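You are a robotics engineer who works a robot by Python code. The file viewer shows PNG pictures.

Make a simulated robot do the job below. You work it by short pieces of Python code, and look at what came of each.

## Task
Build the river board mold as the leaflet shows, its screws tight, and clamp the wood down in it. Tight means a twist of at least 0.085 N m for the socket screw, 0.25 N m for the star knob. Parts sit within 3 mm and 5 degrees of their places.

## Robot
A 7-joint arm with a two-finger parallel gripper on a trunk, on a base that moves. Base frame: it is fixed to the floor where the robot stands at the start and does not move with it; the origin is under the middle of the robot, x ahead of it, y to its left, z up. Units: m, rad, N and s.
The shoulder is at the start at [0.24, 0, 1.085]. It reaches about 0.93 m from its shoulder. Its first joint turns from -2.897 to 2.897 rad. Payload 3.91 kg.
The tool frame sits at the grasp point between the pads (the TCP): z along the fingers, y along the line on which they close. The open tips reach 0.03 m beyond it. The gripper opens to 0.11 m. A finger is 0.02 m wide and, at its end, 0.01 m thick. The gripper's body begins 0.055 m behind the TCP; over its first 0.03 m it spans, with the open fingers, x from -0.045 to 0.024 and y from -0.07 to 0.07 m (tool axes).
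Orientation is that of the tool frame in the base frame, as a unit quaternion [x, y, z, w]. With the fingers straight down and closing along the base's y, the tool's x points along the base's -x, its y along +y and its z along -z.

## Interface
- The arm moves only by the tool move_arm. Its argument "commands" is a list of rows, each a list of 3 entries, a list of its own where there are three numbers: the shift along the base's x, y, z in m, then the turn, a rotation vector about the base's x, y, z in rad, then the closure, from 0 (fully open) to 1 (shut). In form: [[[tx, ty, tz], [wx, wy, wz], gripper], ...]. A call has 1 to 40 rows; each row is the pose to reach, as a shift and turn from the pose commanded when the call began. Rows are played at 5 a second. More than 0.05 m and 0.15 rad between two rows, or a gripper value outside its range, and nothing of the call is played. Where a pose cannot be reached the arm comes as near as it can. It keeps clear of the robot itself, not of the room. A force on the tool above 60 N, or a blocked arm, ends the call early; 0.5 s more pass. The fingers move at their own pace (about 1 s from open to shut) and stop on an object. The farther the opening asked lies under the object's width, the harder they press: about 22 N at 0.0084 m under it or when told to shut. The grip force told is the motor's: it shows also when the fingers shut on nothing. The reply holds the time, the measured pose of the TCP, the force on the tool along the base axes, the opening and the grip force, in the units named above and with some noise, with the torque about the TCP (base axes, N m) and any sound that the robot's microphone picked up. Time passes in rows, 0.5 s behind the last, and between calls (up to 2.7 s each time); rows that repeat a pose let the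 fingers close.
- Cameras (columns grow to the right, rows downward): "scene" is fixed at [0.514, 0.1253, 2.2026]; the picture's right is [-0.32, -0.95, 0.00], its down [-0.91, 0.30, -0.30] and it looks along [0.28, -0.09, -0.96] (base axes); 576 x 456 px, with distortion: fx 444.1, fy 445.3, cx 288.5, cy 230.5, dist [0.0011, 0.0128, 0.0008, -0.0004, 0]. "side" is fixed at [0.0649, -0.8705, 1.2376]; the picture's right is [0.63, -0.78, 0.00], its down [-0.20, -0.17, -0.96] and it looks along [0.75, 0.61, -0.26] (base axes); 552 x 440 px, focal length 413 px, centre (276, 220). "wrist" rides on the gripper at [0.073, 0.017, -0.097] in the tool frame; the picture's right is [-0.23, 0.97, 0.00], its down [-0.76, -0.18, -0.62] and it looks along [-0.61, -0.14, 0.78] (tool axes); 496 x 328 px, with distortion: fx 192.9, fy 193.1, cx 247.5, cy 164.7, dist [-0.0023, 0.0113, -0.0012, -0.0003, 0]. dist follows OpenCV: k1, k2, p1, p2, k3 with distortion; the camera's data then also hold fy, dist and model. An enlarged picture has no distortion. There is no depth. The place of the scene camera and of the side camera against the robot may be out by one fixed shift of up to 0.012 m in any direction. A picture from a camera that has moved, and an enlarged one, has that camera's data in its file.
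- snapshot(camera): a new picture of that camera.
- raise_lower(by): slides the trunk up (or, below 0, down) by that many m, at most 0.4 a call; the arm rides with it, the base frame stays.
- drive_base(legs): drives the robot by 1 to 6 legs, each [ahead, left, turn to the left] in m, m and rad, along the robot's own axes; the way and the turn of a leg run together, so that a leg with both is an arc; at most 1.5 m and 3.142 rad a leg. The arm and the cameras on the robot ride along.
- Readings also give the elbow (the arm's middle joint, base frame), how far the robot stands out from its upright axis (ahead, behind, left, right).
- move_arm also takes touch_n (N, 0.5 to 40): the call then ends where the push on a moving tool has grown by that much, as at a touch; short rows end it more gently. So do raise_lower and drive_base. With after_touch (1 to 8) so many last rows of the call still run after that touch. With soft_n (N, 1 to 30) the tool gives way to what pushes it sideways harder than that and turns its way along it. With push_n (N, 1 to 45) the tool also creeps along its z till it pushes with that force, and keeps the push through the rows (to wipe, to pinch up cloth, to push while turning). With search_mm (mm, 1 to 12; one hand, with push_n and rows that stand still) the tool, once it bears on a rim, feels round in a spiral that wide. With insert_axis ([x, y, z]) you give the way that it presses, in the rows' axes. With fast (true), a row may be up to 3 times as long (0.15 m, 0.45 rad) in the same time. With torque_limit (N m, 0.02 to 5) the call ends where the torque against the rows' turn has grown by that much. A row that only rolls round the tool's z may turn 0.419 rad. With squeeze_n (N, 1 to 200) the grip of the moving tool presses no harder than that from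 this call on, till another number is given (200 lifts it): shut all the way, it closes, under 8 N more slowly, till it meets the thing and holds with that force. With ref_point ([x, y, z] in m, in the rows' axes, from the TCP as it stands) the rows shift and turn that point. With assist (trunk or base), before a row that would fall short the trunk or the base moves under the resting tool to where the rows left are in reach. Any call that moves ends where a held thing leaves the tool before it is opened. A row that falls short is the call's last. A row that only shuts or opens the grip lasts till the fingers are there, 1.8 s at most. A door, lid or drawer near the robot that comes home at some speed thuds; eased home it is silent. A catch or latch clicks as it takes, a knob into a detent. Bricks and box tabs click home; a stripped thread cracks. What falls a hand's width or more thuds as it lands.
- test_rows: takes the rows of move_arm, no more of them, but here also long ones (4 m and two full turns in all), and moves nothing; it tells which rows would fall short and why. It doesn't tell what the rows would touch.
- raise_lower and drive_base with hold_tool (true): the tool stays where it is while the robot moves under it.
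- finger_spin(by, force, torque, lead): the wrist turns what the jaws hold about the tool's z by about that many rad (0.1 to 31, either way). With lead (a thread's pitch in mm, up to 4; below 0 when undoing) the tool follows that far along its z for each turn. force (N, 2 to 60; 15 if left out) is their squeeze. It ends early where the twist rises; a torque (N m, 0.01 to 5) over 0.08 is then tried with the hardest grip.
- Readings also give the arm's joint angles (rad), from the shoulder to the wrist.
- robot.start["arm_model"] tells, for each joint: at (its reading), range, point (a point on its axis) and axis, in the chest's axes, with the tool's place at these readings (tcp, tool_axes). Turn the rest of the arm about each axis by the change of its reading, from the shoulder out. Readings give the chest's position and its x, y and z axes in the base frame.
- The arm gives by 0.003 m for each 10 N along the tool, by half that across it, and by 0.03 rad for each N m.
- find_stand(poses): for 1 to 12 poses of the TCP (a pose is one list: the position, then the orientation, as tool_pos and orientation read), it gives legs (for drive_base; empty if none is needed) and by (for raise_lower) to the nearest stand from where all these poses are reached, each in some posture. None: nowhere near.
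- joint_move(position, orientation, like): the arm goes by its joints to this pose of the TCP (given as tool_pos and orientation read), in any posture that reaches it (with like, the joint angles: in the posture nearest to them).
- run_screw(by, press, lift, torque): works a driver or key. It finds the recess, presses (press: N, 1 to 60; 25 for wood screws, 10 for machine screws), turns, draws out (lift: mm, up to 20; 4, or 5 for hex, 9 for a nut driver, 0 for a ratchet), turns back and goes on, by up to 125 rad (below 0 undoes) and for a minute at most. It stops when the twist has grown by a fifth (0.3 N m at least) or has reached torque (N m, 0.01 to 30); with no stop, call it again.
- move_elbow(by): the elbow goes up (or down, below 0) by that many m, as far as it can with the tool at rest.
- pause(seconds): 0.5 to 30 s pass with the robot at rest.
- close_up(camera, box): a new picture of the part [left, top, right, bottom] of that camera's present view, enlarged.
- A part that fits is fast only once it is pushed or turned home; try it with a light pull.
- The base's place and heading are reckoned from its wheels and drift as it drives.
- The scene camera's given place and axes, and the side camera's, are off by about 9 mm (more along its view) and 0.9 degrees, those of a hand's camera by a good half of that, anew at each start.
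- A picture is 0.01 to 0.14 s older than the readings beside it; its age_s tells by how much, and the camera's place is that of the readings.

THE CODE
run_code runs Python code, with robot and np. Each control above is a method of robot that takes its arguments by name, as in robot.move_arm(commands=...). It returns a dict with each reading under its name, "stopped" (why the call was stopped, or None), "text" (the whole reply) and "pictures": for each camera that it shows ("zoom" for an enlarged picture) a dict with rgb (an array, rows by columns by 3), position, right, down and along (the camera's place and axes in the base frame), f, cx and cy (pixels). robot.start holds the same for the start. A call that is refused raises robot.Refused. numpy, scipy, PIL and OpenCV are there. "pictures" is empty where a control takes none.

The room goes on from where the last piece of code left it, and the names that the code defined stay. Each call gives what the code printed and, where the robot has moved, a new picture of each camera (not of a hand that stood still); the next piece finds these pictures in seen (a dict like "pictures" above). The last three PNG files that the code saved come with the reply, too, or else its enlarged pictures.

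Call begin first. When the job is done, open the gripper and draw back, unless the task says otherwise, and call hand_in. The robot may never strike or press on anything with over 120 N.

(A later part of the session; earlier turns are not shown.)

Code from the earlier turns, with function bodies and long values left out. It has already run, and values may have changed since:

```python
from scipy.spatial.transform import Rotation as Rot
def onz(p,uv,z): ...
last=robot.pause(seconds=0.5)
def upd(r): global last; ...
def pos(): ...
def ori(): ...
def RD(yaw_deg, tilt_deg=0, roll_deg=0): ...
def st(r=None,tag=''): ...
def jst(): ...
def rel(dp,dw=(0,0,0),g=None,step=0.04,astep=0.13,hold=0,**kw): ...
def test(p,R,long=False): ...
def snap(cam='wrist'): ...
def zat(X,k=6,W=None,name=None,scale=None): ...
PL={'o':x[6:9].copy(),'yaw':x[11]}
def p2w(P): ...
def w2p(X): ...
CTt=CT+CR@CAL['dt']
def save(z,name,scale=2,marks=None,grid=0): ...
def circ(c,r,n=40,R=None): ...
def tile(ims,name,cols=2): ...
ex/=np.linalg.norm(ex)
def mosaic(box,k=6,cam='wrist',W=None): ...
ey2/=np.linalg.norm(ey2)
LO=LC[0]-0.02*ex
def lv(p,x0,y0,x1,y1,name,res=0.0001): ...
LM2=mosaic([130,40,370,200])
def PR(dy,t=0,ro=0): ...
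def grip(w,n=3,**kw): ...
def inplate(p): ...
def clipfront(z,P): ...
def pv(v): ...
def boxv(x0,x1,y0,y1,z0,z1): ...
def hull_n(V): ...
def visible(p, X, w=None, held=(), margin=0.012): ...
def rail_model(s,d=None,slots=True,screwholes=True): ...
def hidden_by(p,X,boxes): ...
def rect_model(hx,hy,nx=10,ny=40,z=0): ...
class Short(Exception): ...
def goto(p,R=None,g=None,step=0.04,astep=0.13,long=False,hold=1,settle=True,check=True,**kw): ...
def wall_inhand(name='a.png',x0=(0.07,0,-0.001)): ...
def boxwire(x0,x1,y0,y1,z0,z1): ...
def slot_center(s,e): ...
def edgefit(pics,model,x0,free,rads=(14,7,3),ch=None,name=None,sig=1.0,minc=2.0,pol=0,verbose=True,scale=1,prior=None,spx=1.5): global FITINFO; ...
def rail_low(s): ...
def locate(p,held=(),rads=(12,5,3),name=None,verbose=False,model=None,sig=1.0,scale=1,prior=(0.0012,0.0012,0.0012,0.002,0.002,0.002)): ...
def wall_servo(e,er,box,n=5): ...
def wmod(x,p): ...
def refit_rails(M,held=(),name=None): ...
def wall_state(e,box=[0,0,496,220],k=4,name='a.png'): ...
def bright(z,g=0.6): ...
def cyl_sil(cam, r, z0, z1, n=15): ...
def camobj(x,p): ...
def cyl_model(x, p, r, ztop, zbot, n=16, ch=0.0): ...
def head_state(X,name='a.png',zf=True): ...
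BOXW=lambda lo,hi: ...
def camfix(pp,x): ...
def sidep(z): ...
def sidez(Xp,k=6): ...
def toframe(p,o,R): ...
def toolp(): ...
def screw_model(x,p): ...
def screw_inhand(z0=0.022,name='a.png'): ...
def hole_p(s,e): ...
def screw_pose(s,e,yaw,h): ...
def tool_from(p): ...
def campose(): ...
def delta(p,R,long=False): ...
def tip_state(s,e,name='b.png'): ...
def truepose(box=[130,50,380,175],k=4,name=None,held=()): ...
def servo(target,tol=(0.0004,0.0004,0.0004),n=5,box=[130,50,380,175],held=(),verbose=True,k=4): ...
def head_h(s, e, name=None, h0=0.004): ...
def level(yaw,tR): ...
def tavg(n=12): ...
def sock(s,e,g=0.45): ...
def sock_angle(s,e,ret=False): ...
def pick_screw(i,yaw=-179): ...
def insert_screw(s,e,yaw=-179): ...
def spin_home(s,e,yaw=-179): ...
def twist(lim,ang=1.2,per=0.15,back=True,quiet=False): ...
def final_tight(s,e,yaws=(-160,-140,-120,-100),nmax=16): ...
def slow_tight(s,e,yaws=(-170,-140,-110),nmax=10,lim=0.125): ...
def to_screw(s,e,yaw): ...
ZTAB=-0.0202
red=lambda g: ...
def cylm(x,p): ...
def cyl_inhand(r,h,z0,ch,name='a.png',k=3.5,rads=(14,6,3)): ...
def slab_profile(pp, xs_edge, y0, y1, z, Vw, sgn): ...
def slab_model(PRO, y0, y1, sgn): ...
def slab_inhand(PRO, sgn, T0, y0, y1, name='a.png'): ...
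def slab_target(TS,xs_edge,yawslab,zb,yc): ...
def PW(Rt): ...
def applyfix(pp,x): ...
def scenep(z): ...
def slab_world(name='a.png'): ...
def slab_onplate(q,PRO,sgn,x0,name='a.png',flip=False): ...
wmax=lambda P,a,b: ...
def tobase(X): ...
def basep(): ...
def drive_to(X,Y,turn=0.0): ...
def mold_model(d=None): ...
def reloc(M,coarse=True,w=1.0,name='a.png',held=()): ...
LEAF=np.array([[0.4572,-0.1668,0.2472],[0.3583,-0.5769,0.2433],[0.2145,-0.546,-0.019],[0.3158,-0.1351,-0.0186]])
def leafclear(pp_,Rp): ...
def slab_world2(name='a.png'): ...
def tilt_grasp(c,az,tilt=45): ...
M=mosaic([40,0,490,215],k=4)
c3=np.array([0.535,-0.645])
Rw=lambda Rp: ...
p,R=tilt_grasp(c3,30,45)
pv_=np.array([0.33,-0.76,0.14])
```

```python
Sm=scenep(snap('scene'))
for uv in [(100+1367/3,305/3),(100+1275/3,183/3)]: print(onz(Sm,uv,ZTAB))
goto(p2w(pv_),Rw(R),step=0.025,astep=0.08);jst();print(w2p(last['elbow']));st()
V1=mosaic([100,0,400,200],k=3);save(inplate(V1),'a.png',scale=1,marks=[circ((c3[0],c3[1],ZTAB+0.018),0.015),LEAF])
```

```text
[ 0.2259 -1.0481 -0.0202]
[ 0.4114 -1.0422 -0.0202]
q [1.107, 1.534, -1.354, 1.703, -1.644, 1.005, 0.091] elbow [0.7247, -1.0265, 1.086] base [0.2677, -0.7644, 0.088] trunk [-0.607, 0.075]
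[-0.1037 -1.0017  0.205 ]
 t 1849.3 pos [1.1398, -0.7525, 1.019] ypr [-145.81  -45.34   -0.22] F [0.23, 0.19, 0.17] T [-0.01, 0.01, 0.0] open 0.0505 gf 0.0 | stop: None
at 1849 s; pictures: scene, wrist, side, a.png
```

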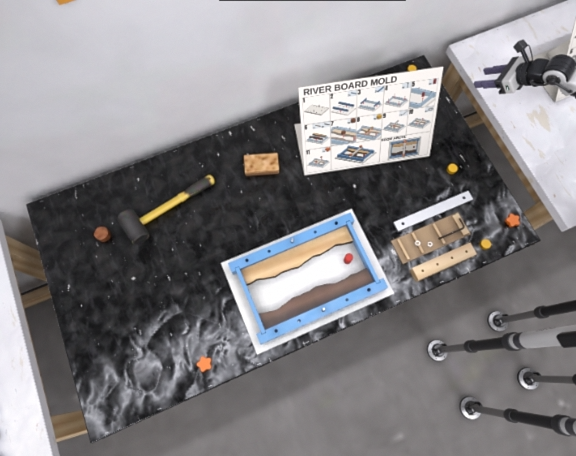

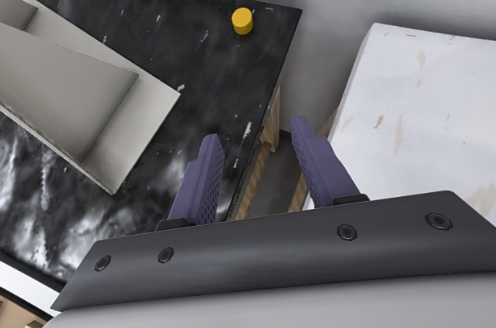

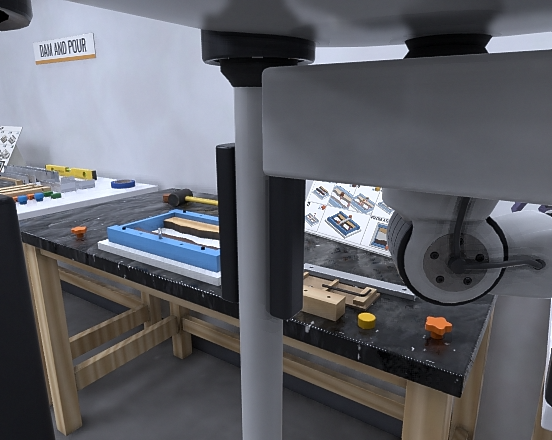

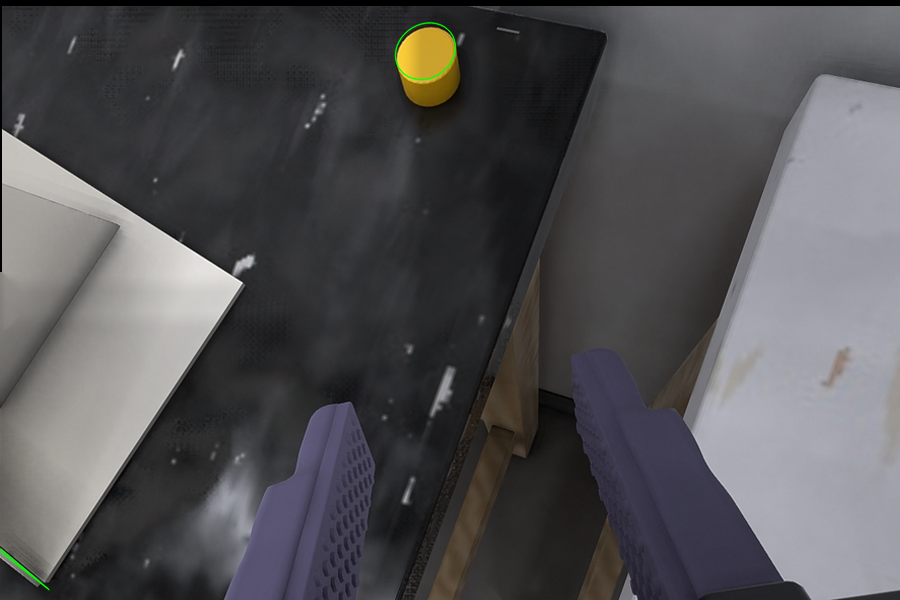

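```python
upd(robot.move_elbow(by=0.12));jst();print(w2p(last['elbow']))
yel=lambda g:(g[...,0]+g[...,1])/2-g[...,2]
def fit_cyl(pics,c,r=0.015,h=0.018,zb=ZTAB,free=(0,1),name='a.png',rads=(16,6,3),ch=None,scale=1):
    mod=lambda x,p:cyl_model(x,p,x[6],x[7],0,n=18,ch=0.001)
    return edgefit(pics,mod,[c[0],c[1],zb,0,0,0,r,h],free,rads=rads,name=name,ch=ch,scale=scale)
p,R=tilt_grasp(c3,30,45);d=R.apply([0,0,1])
pre=p-d*0.075
for s in np.linspace(0,1,6): print(leafclear(pv_+(pre-pv_)*s,R),end=' ')
print(test(p2w(p),Rw(R))['text'])
goto(p2w(pre),Rw(R),step=0.02);jst();print(w2p(last['elbow']));st()
z=inplate(zat(p2w((c3[0],c3[1],ZTAB+0.009)),5))
x=fit_cyl([z,inplate(V1)],c3,free=(0,1,6,7),ch=yel)
```

```text
q [1.127, 1.89, -1.669, 1.703, -1.293, 0.649, 0.044] elbow [0.7086, -1.017, 1.202] base [0.2677, -0.7645, 0.088] trunk [-0.607, 0.075]
[-0.119 -0.991  0.321]
(0.121, 0.254) (0.094, 0.227) (0.069, 0.205) (0.051, 0.182) (0.043, 0.161) (0.05, 0.144) every row is in reach
q [0.623, 1.676, -1.754, 1.089, -1.311, 0.674, -0.11] elbow [0.8333, -0.8917, 1.124] base [0.2677, -0.7644, 0.088] trunk [-0.607, 0.075]
[ 0.015  -0.8758  0.243 ]
 t 1853.8 pos [1.2778, -0.6575, 0.9439] ypr [-145.56  -45.11   -0.19] F [-0.2, -0.19, -0.58] T [0.01, -0.02, 0.0] open 0.0505 gf 0.0 | stop: None 
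fit n 96 inl 78 med 0.77 t mm [ 535.17 -644.12  -20.2 ] rot deg [0. 0. 0.] extra [15.28 16.1 ] sd [0.15 0.12 0.11 0.56]
at 1854 s; pictures: scene, wrist, side, a.png
```

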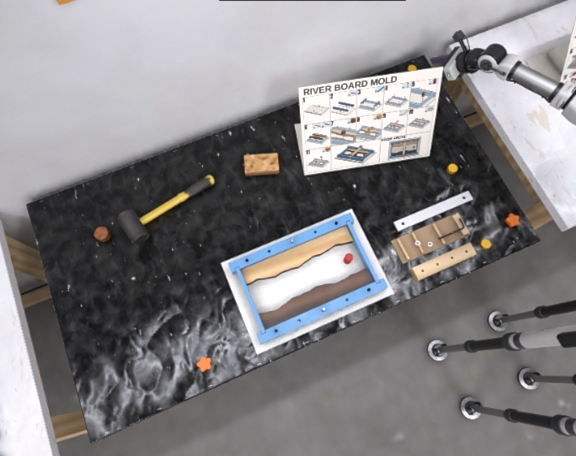

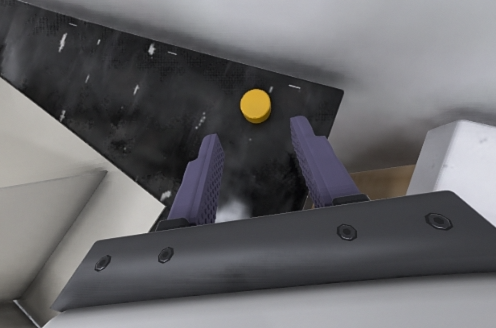

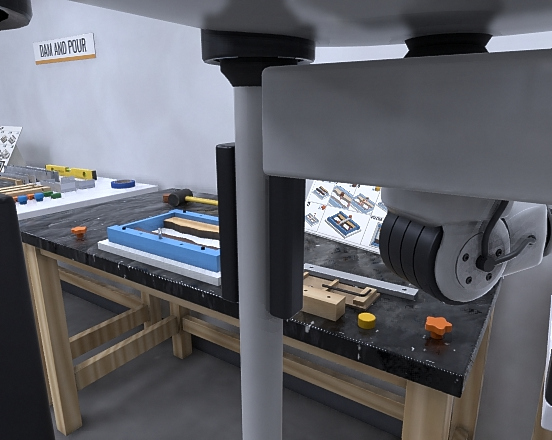

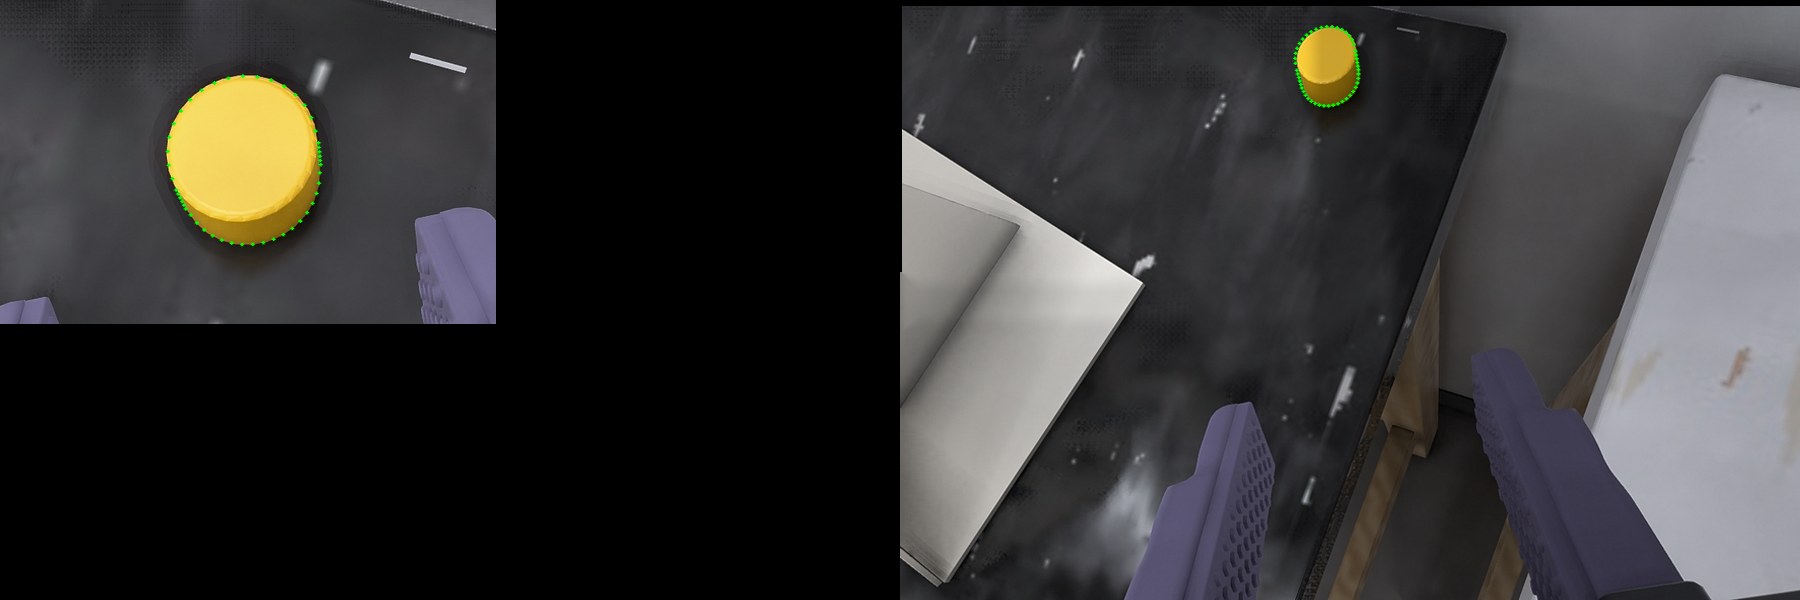

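```python
c3=x[:2].copy();p,R=tilt_grasp(c3,30,45)
goto(p2w(p-d*0.03+np.array([0,0,0.002])),Rw(R),step=0.015,touch_n=6);st()
goto(p2w(p),Rw(R),step=0.006,touch_n=4);st();jst();print(w2p(pos()),p,w2p(last['elbow']))
z=inplate(zat(p2w((c3[0],c3[1],ZTAB+0.009)),3))
x=fit_cyl([z],c3,h=0.0165,r=0.0152,free=(0,1,2),ch=yel,scale=2)
```

```text
t 1856.5 pos [1.3063, -0.6422, 0.9126] ypr [-145.56  -45.11   -0.19] F [0.08, -0.37, -0.23] T [0.0, -0.01, -0.03] open 0.0505 gf 0.0 | stop: None 
 t 1858.8 pos [1.324, -0.627, 0.8914] ypr [-144.92  -45.07    0.71] F [-0.31, -0.17, 0.33] T [0.0, -0.01, 0.02] open 0.0505 gf 0.0 | stop: None 
q [0.394, 1.539, -1.71, 0.709, -1.269, 0.693, -0.318] elbow [0.86, -0.8138, 1.0739] base [0.2677, -0.7644, 0.088] trunk [-0.607, 0.075]
[ 0.5248 -0.6499  0.0104] [ 0.5242 -0.6505  0.0101] [ 0.0477 -0.8002  0.1929]
fit n 48 inl 48 med 0.38 t mm [ 534.97 -645.1   -20.47] rot deg [0. 0. 0.] extra [15.2 16.5] sd [0.11 0.1  0.57]
at 1859 s; pictures: scene, wrist, side, a.png
```

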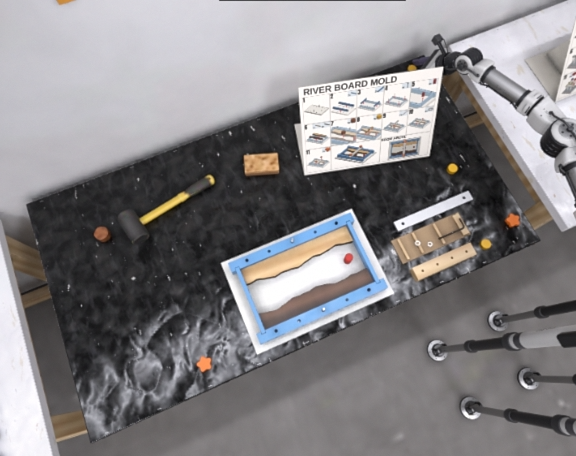

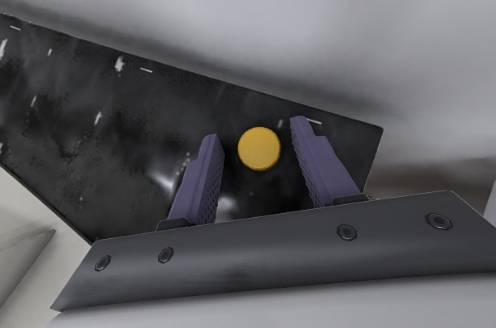

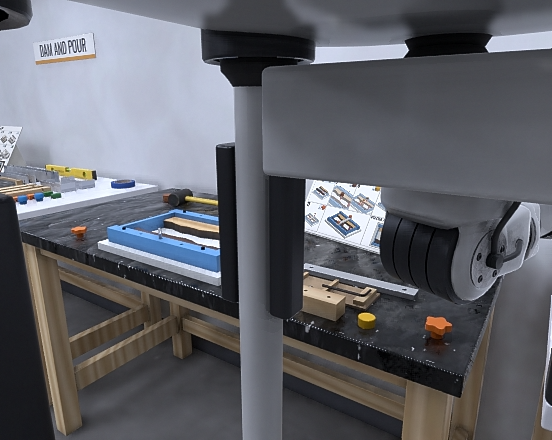

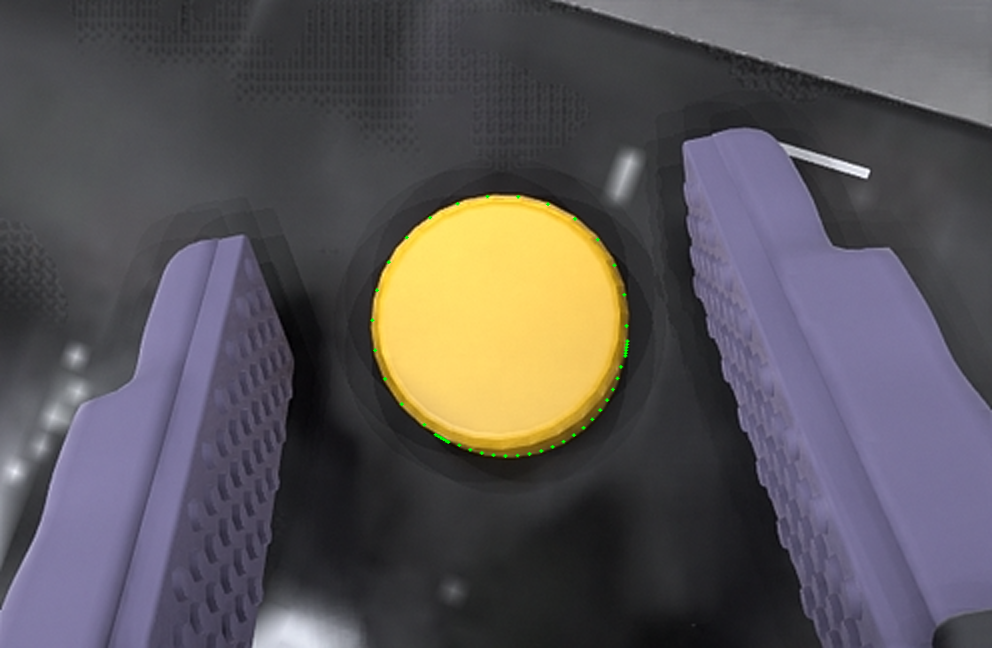

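```python
grip(0.034,3);grip(0.0,5,squeeze_n=200);st()
pg=w2p(pos());Rg=Rot.from_euler('z',-PL['yaw'])*ori()
inh3=Rg.inv().apply(np.array([x[0],x[1],ZTAB])-pg);print(inh3)
goto(p2w(pg-d*0.02+np.array([0,0,0.005])),step=0.008);st()
goto(p2w(pre),Rw(R),step=0.015);st();jst()
save(zat(pos()+ori().apply((0,0,0.02)),3),'a.png')
```

```text
t 1861.5 pos [1.3241, -0.6269, 0.8913] ypr [-144.92  -45.07    0.71] F [-0.06, -0.01, -0.12] T [-0.01, 0.01, -0.01] open 0.0286 gf 22.1 | stop: None 
[-0.0138  0.0007  0.0294]
 t 1863.1 pos [1.3125, -0.6355, 0.911] ypr [-144.92  -45.07    0.71] F [-0.45, 0.09, -0.11] T [-0.01, -0.01, 0.02] open 0.0286 gf 21.7 | stop: None 
 t 1865.0 pos [1.2797, -0.659, 0.9431] ypr [-145.77  -44.98   -0.31] F [0.13, 0.16, -0.42] T [0.02, 0.0, 0.0] open 0.0286 gf 21.7 | stop: None 
q [0.62, 1.669, -1.747, 1.077, -1.311, 0.681, -0.12] elbow [0.8327, -0.8947, 1.1186] base [0.2677, -0.7644, 0.088] trunk [-0.607, 0.075]
at 1865 s; pictures: scene, wrist, side, a.png
```

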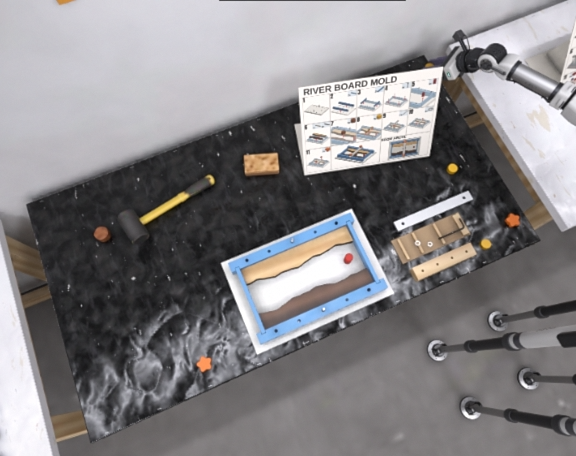

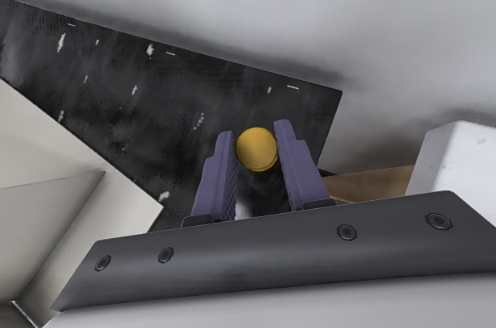

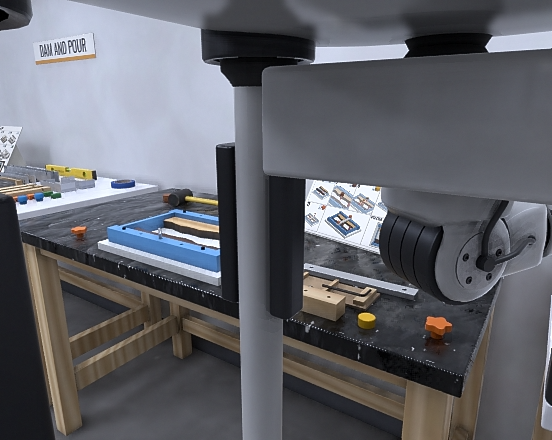

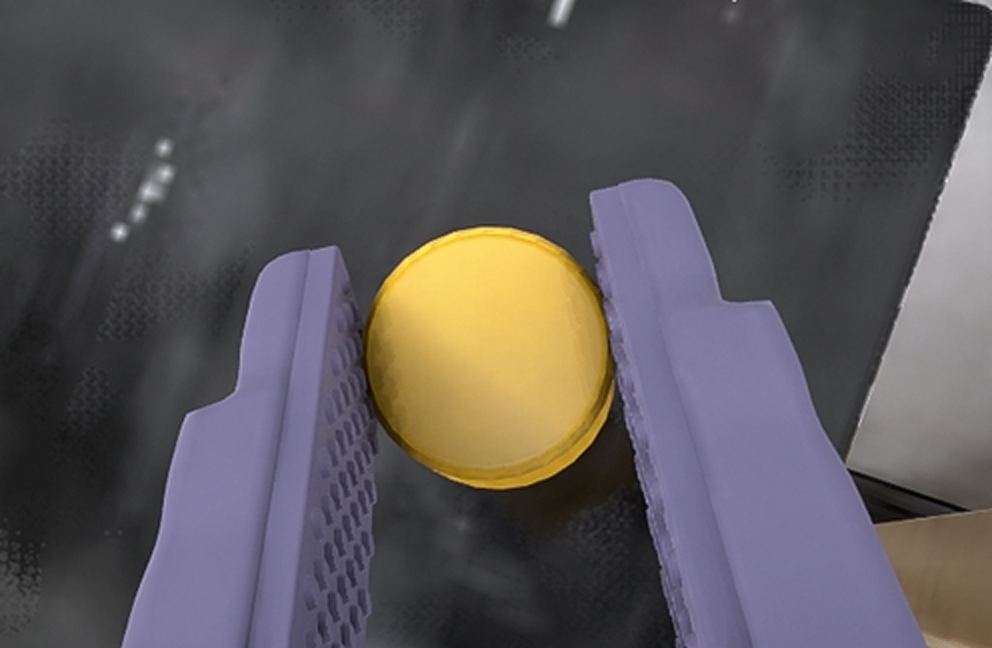

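```python
goto(p2w(pv_),Rw(R),step=0.025);print(w2p(last['elbow']))
goto(p2w((0.17,-0.68,0.13)),Rw(R),step=0.03);jst();print(w2p(last['elbow']))
cs=np.array([0.15,-0.42,ZTAB]);ps=cs-R.apply(inh3)
print(leafclear(ps+(0,0,0.08),R))
goto(p2w(ps+(0,0,0.09)),Rw(R),step=0.03);jst();print(w2p(last['elbow']));st()
```

```text
[-0.1179 -0.9922  0.324 ]
q [1.363, 1.881, -1.506, 2.318, -1.758, 0.721, 0.67] elbow [0.6405, -1.0554, 1.2074] base [0.2677, -0.7644, 0.088] trunk [-0.607, 0.075]
[-0.1899 -1.024   0.3264]
(0.075, 0.248)
q [0.571, 1.859, -1.609, 2.25, -2.166, 1.119, 1.414] elbow [0.8325, -0.8689, 1.1935] base [0.2677, -0.7644, 0.088] trunk [-0.607, 0.075]
[ 0.016  -0.853   0.3125]
 t 1872.7 pos [0.9229, -0.4328, 0.9822] ypr [-145.69  -45.23   -0.2 ] F [-0.13, -0.17, -0.07] T [0.01, 0.0, 0.02] open 0.0286 gf 21.5 | stop: None
at 1873 s; pictures: scene, wrist, side
```

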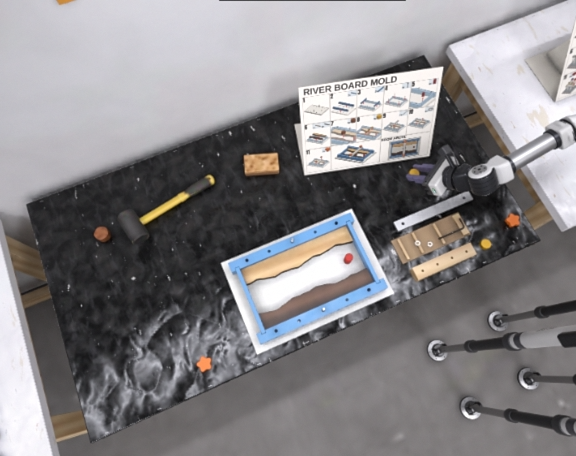

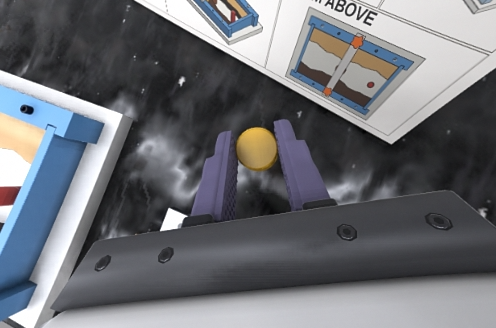

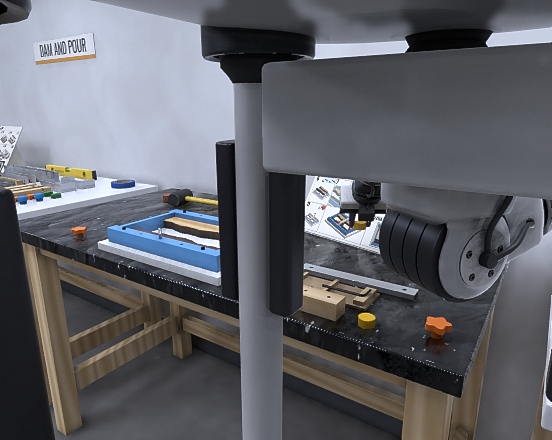

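```python
goto(p2w(ps+(0,0,0.008)),Rw(R),step=0.02,touch_n=6);st();print(w2p(last['elbow']))
r=rel((0,0,-0.012),step=0.002,touch_n=2.5);st();print(w2p(pos()),ps)
grip(0.05,4);st()
rel(pv(-d*0.05+np.array([0,0,0.02])),step=0.015,hold=1)
z=inplate(zat(p2w(cs+(0,0,0.009)),4));x=fit_cyl([z],cs,h=0.0165,r=0.0152,free=(0,1),ch=yel,scale=2)
```

```text
t 1877.1 pos [0.9249, -0.4349, 0.8983] ypr [-145.26  -44.73    0.34] F [-0.29, 0.31, -0.06] T [0.02, -0.01, -0.02] open 0.0286 gf 21.9 | stop: None 
[ 0.0273 -0.8454  0.2631]
 t 1878.7 pos [0.9258, -0.4326, 0.892] ypr [-145.26  -44.73    0.34] F [0.3, -0.1, 0.2] T [-0.01, -0.01, 0.0] open 0.0286 gf 21.9 | stop: stopped in row 6: the force on the tool changed by as much as was asked; the commanded pose now lies on the row's line, as far along as the tool got 
[ 0.1428 -0.4252  0.011 ] [ 0.1401 -0.4249  0.0104]
 t 1880.0 pos [0.9258, -0.4326, 0.892] ypr [-145.26  -44.73    0.34] F [-0.13, 0.21, 0.32] T [0.01, 0.01, -0.02] open 0.0506 gf 0.1 | stop: None 
fit n 48 inl 45 med 0.28 t mm [ 151.27 -420.28  -20.2 ] rot deg [0. 0. 0.] extra [15.2 16.5] sd [0.1 0.1]
at 1882 s; pictures: scene, wrist, side, a.png
```

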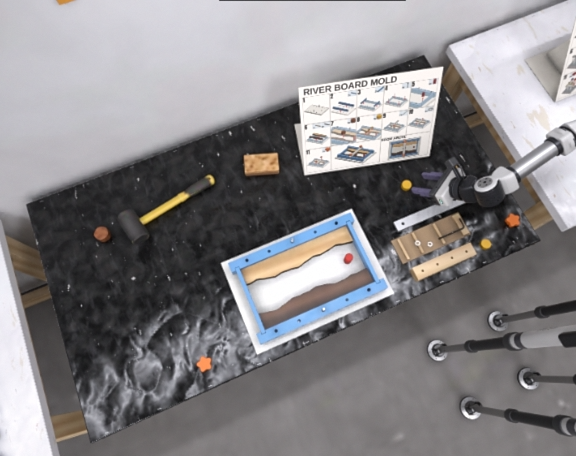

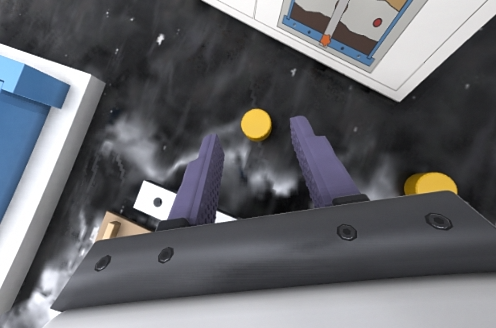

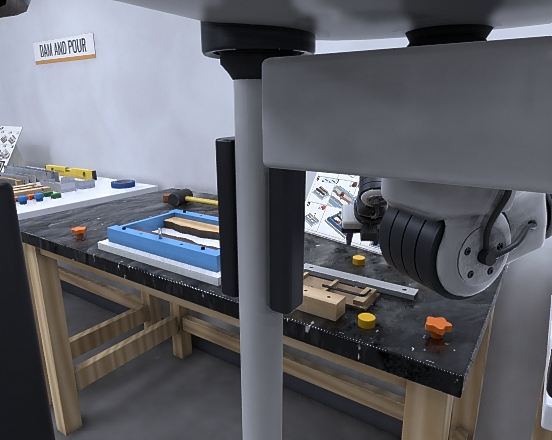

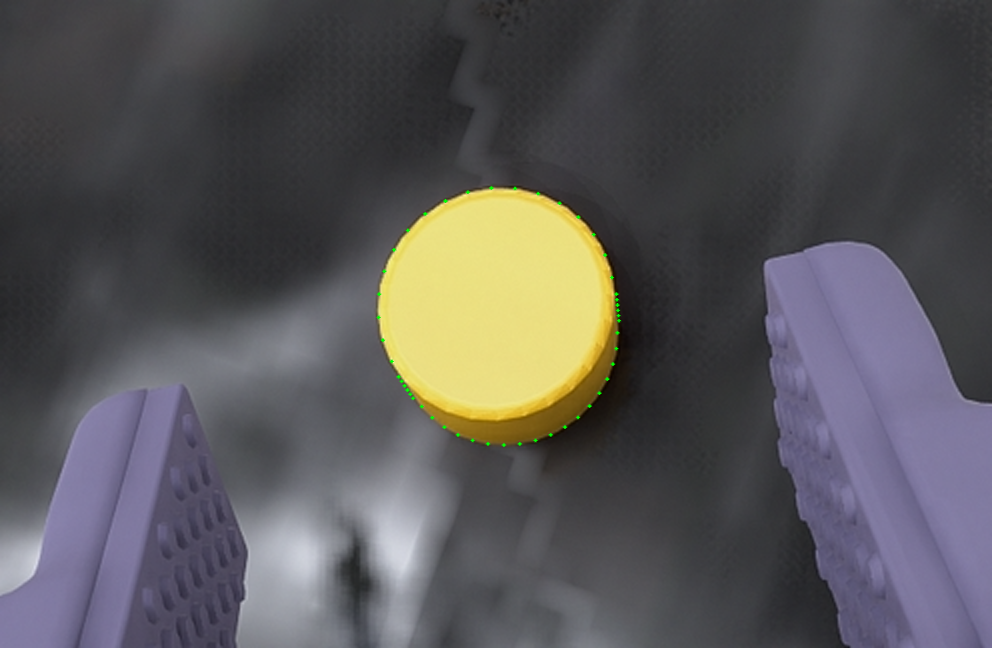

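```python
Y3=x[:2].copy()
goto(p2w((0.06,-0.46,0.20)),PR(-140,-10));jst()
goto(p2w((0.0,-0.50,0.24)),PR(-60,0),g=0.0);jst()
goto(p2w((-0.03,-0.52,0.25)),PR(0,-8));jst()
r=drive_to(-0.545,-0.02)
st();jst();print(w2p(pos()),w2p(last['elbow']))
```

```text
q [0.543, 1.916, -1.25, 2.037, -1.251, 1.573, 0.883] elbow [0.8217, -0.8588, 1.2271] base [0.2677, -0.7644, 0.088] trunk [-0.611, 0.071]
q [0.555, 1.878, -1.087, 2.077, -1.054, 1.81, -0.419] elbow [0.8222, -0.8632, 1.2208] base [0.2677, -0.7644, 0.088] trunk [-0.611, 0.071]
q [0.593, 1.862, -1.035, 2.093, -0.892, 1.841, -1.438] elbow [0.8157, -0.8764, 1.2175] base [0.2677, -0.7644, 0.088] trunk [-0.611, 0.071]
[[0, 0.685019896435115, 0]] None
base in plate frame (array([-0.543 , -0.0264]), np.float64(0.023398105113762585))
 t 1896.2 pos [0.7028, 0.1387, 1.1325] ypr [ 5.16 -7.81 -0.11] F [-0.13, 0.3, 0.18] T [0.02, 0.0, 0.01] open 0.1099 gf 0.1 | stop: None 
q [0.593, 1.862, -1.035, 2.093, -0.892, 1.841, -1.438] elbow [0.7632, -0.199, 1.2172] base [0.2111, -0.0882, 0.101] trunk [-0.612, 0.071]
[-0.0352  0.1617  0.2515] [-0.0012 -0.1797  0.3362]
at 1896 s; pictures: scene, wrist, side
```

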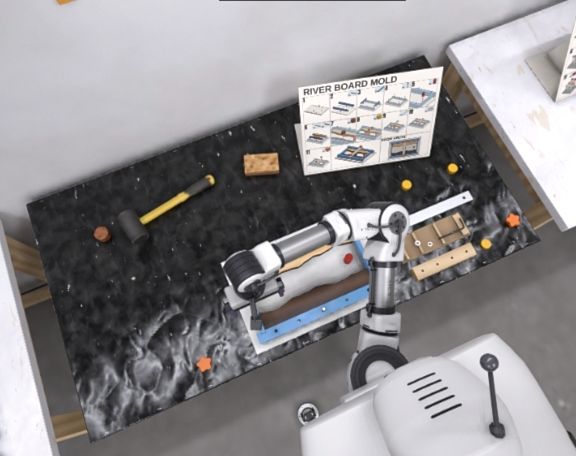

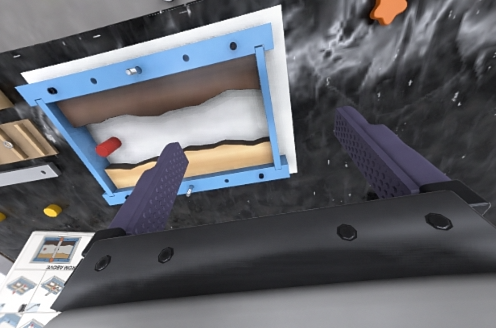

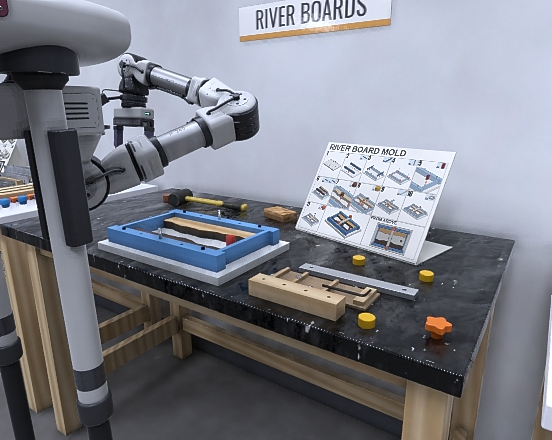

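```python
a=lv(LM2,545,400,625,475,None,0.00003)
b=lv(LM2,450,520,520,590,None,0.00003)
tile([a,b],'a.png',2)
print(LM2['position'],LM2['f'],LM2['rgb'].shape,LO,ex,ey2)
print(np.linalg.norm(LM2['position']-(LO+ex*585*0.0003+ey2*440*0.0003))/LM2['f'])
```

```text
[ 0.9452 -0.2224  1.1044] 1157.4 (960, 1440, 3) [ 1.2238 -0.1226  1.127 ] [-0.1615 -0.9868  0.0153] [-0.4963  0.0678 -0.8655]
0.00018569163303643684
at 1896 s; pictures: a.png
```

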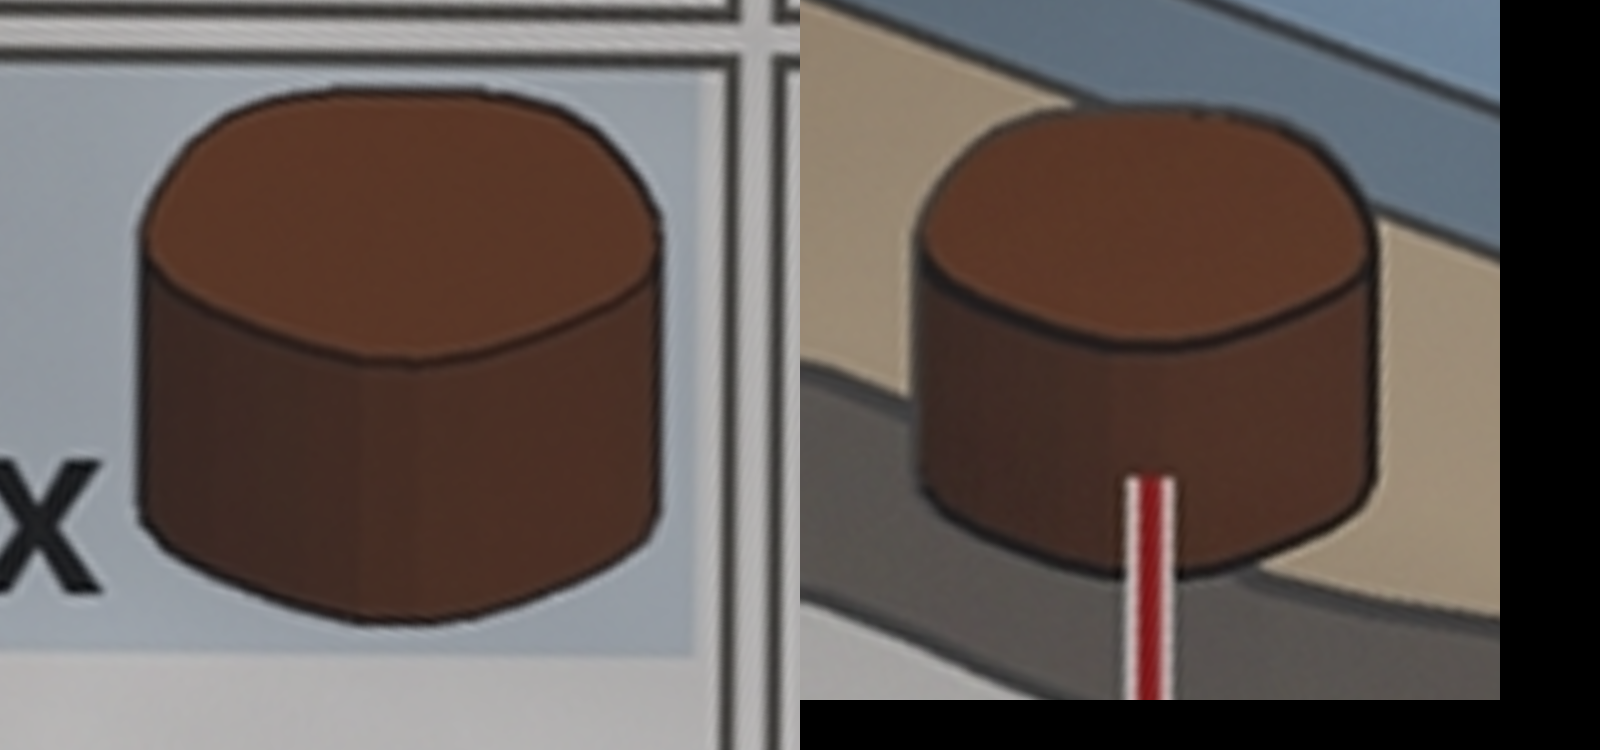

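```python
goto(p2w((-0.02,0.05,0.26)),PR(0,-8))
M=mosaic([40,0,490,215],k=4);x=reloc(M,name=None)
r=drive_to(-0.545,0.37)
goto(p2w((-0.02,0.05,0.26)),PR(0,-8))
M=mosaic([40,0,490,215],k=4);x=reloc(M)
st();jst()
```

```text
fit n 350 inl 345 med 0.25 t mm [ 8.66 -0.32 -1.06] rot deg [ 0.07  0.02 -0.07] extra [] sd [0.05 0.09 0.11 0.76 1.01 0.41]
PL {'o': array([ 0.7591, -0.0194,  0.881 ]), 'yaw': np.float64(0.07645794940231332)} (array([-0.5516, -0.0268]), np.float64(0.024542050597686688))
[[0, 0.396467541729831, 0], [0.01638037598084564, 0, 0]] None
base in plate frame (array([-0.5433,  0.3732]), np.float64(0.013542050597686678))
fit n 348 inl 344 med 0.25 t mm [-0.5  -0.66 -0.87] rot deg [ 0.05 -0.07 -0.18] extra [] sd [0.04 0.09 0.1  0.74 0.99 0.4 ]
PL {'o': array([ 0.7586, -0.0201,  0.881 ]), 'yaw': np.float64(0.07331399976751177)} (array([-0.5439,  0.3721]), np.float64(0.01668600023248823))
 t 1906.2 pos [0.7354, 0.0285, 1.1393] ypr [ 4.24 -7.81 -0.17] F [0.09, 0.03, 0.16] T [0.01, -0.04, -0.02] open 0.1099 gf 0.0 | stop: None 
q [1.772, 1.89, -1.175, 1.763, -1.147, 2.011, -3.002] elbow [0.4253, -0.0088, 1.2198] base [0.1889, 0.3112, 0.09] trunk [-0.61, 0.072]
at 1906 s; pictures: scene, wrist, side, a.png
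```

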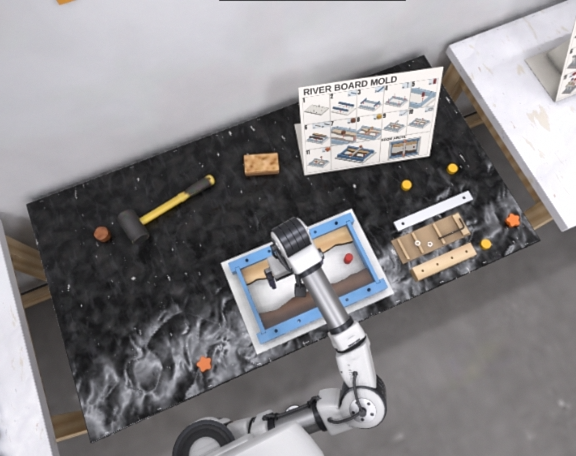

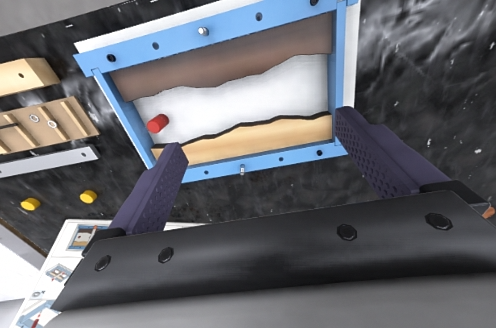

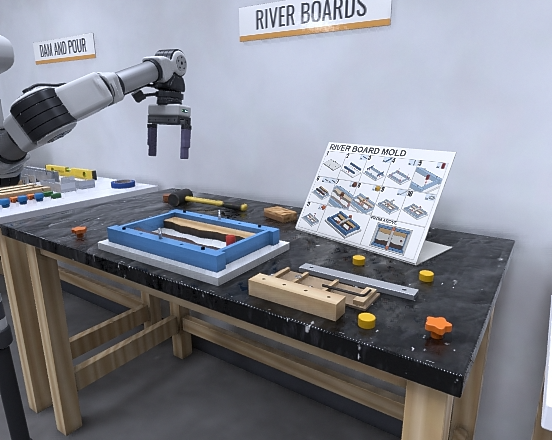

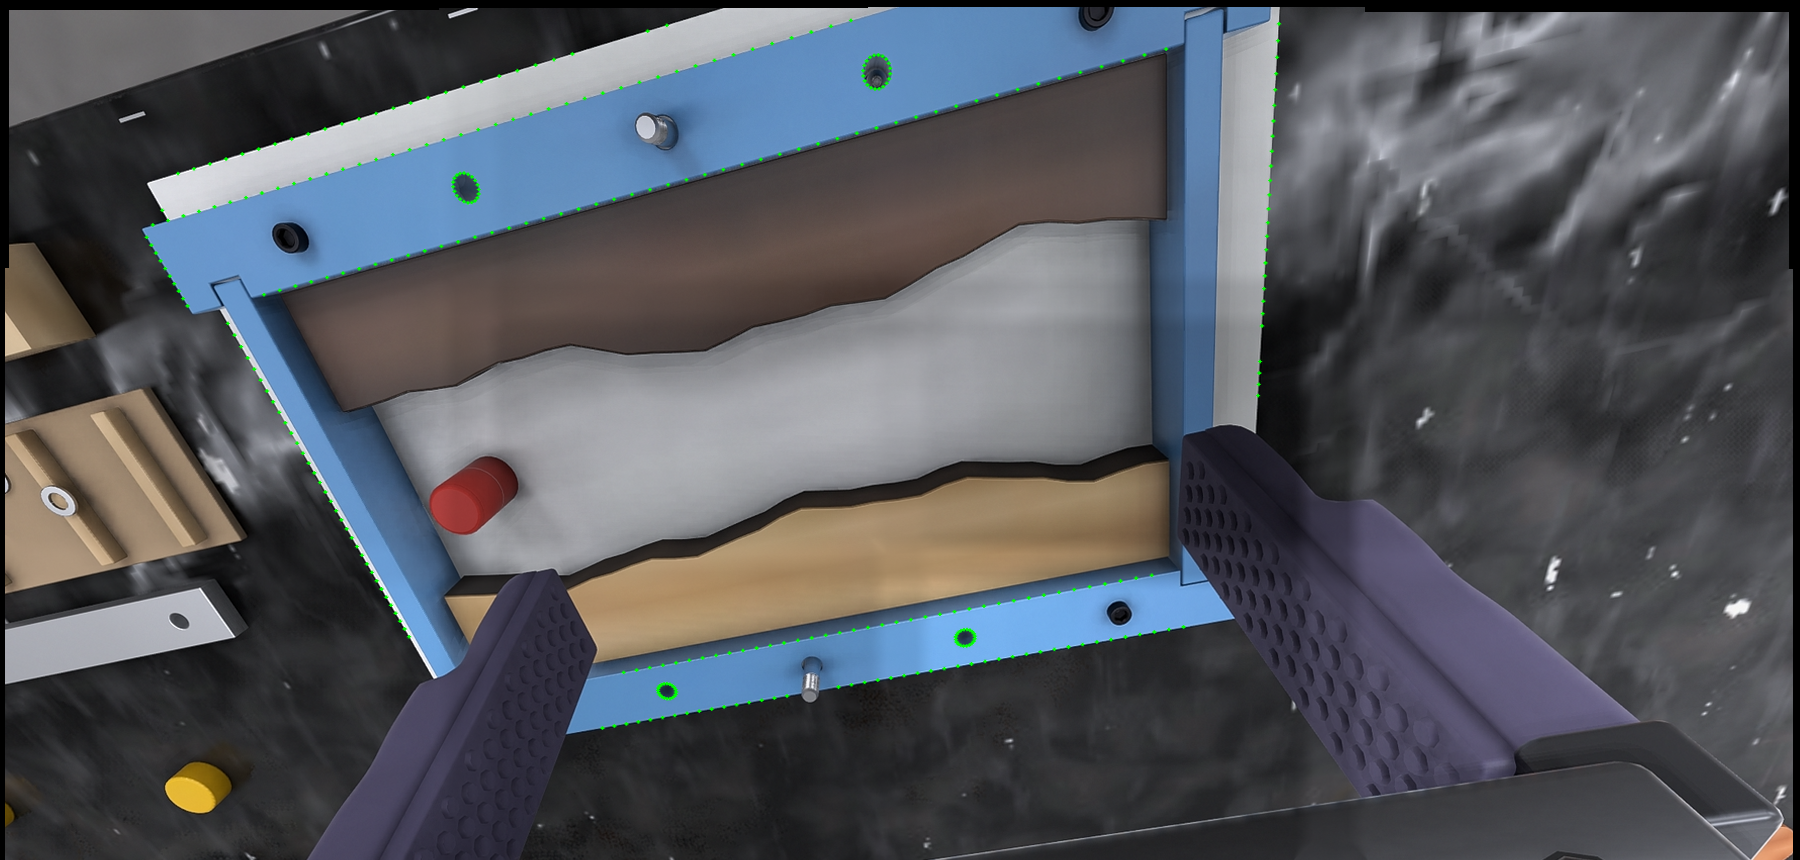

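```python
print([ (j['range']) for j in robot.start['arm_model']['joints']] if 'joints' in robot.start['arm_model'] else robot.start['arm_model'])
ci=np.array([0.345,0.515])
goto(p2w((0.12,0.25,0.22)),PR(-90,0),g=1-0.07/0.11);jst()
Rv=RD(-178,-25);tp=np.array([ci[0],ci[1],0.225])-Rv.apply(CTt);print(tp)
goto(p2w(tp),Rw(Rv));jst();st()
I1=inplate(zat(p2w((ci[0],ci[1],0.005)),6));I1w=inplate(zat(p2w((ci[0],ci[1],0.005)),2))
tile([save(I1,None),save(I1w,None)],'a.png')
```

```text
{'at': [0.94056, 1.9799, -0.8423, 1.94447, -0.85713, 2.00748, -1.81427], 'range': [[-2.86234, 2.86234], [-1.15192, 2.16421], [-2.56563, 2.56563], [0.03491, 2.56563], [-2.86234, 2.86234], [-2.00713, 2.00713], [-3.00197, 3.00197]], 'point': [[0.1, 0.0, 0.1], [0.1, 0.0, 0.0], [0.1584, -0.08, 0.043], [0.3104, -0.2438, 0.1648], [0.3591, -0.1584, 0.2345], [0.4126, 0.0568, 0.3381], [0.4126, 0.0568, 0.2681]], 'axis': [[0.0, 0.0, -1.0], [-0.8079, -0.5894, 0.0], [0.5407, -0.7412, 0.3978], [-0.7128, -0.1526, 0.6846], [0.2185, 0.8792, 0.4235], [-0.9704, 0.2413, -0.0004], [0.0005, 0.0004, -1.0]], 'slides': [False, False, False, False, False, False, False], 'tcp': [0.4127, 0.0569, 0.1331], 'tool_axes': [[-1.0, 0.0002, -0.0005], [0.0002, 1.0, 0.0004], [0.0005, 0.0004, -1.0]]}
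q [1.337, 1.99, -1.311, 1.852, -1.091, 1.677, -0.956] elbow [0.5628, 0.034, 1.2503] base [0.1889, 0.3112, 0.09] trunk [-0.61, 0.072]
[0.3185 0.5243 0.1099]
q [0.534, 1.906, -1.705, 1.569, -1.613, 1.211, 1.066] elbow [0.7515, 0.2173, 1.2113] base [0.1889, 0.3112, 0.09] trunk [-0.61, 0.072]
 t 1913.7 pos [1.0377, 0.5272, 0.9908] ypr [-173.93  -24.99   -0.18] F [-0.07, -0.53, 0.12] T [0.01, 0.02, 0.02] open 0.07 gf 0.1 | stop: None
at 1914 s; pictures: scene, wrist, side, a.png
```

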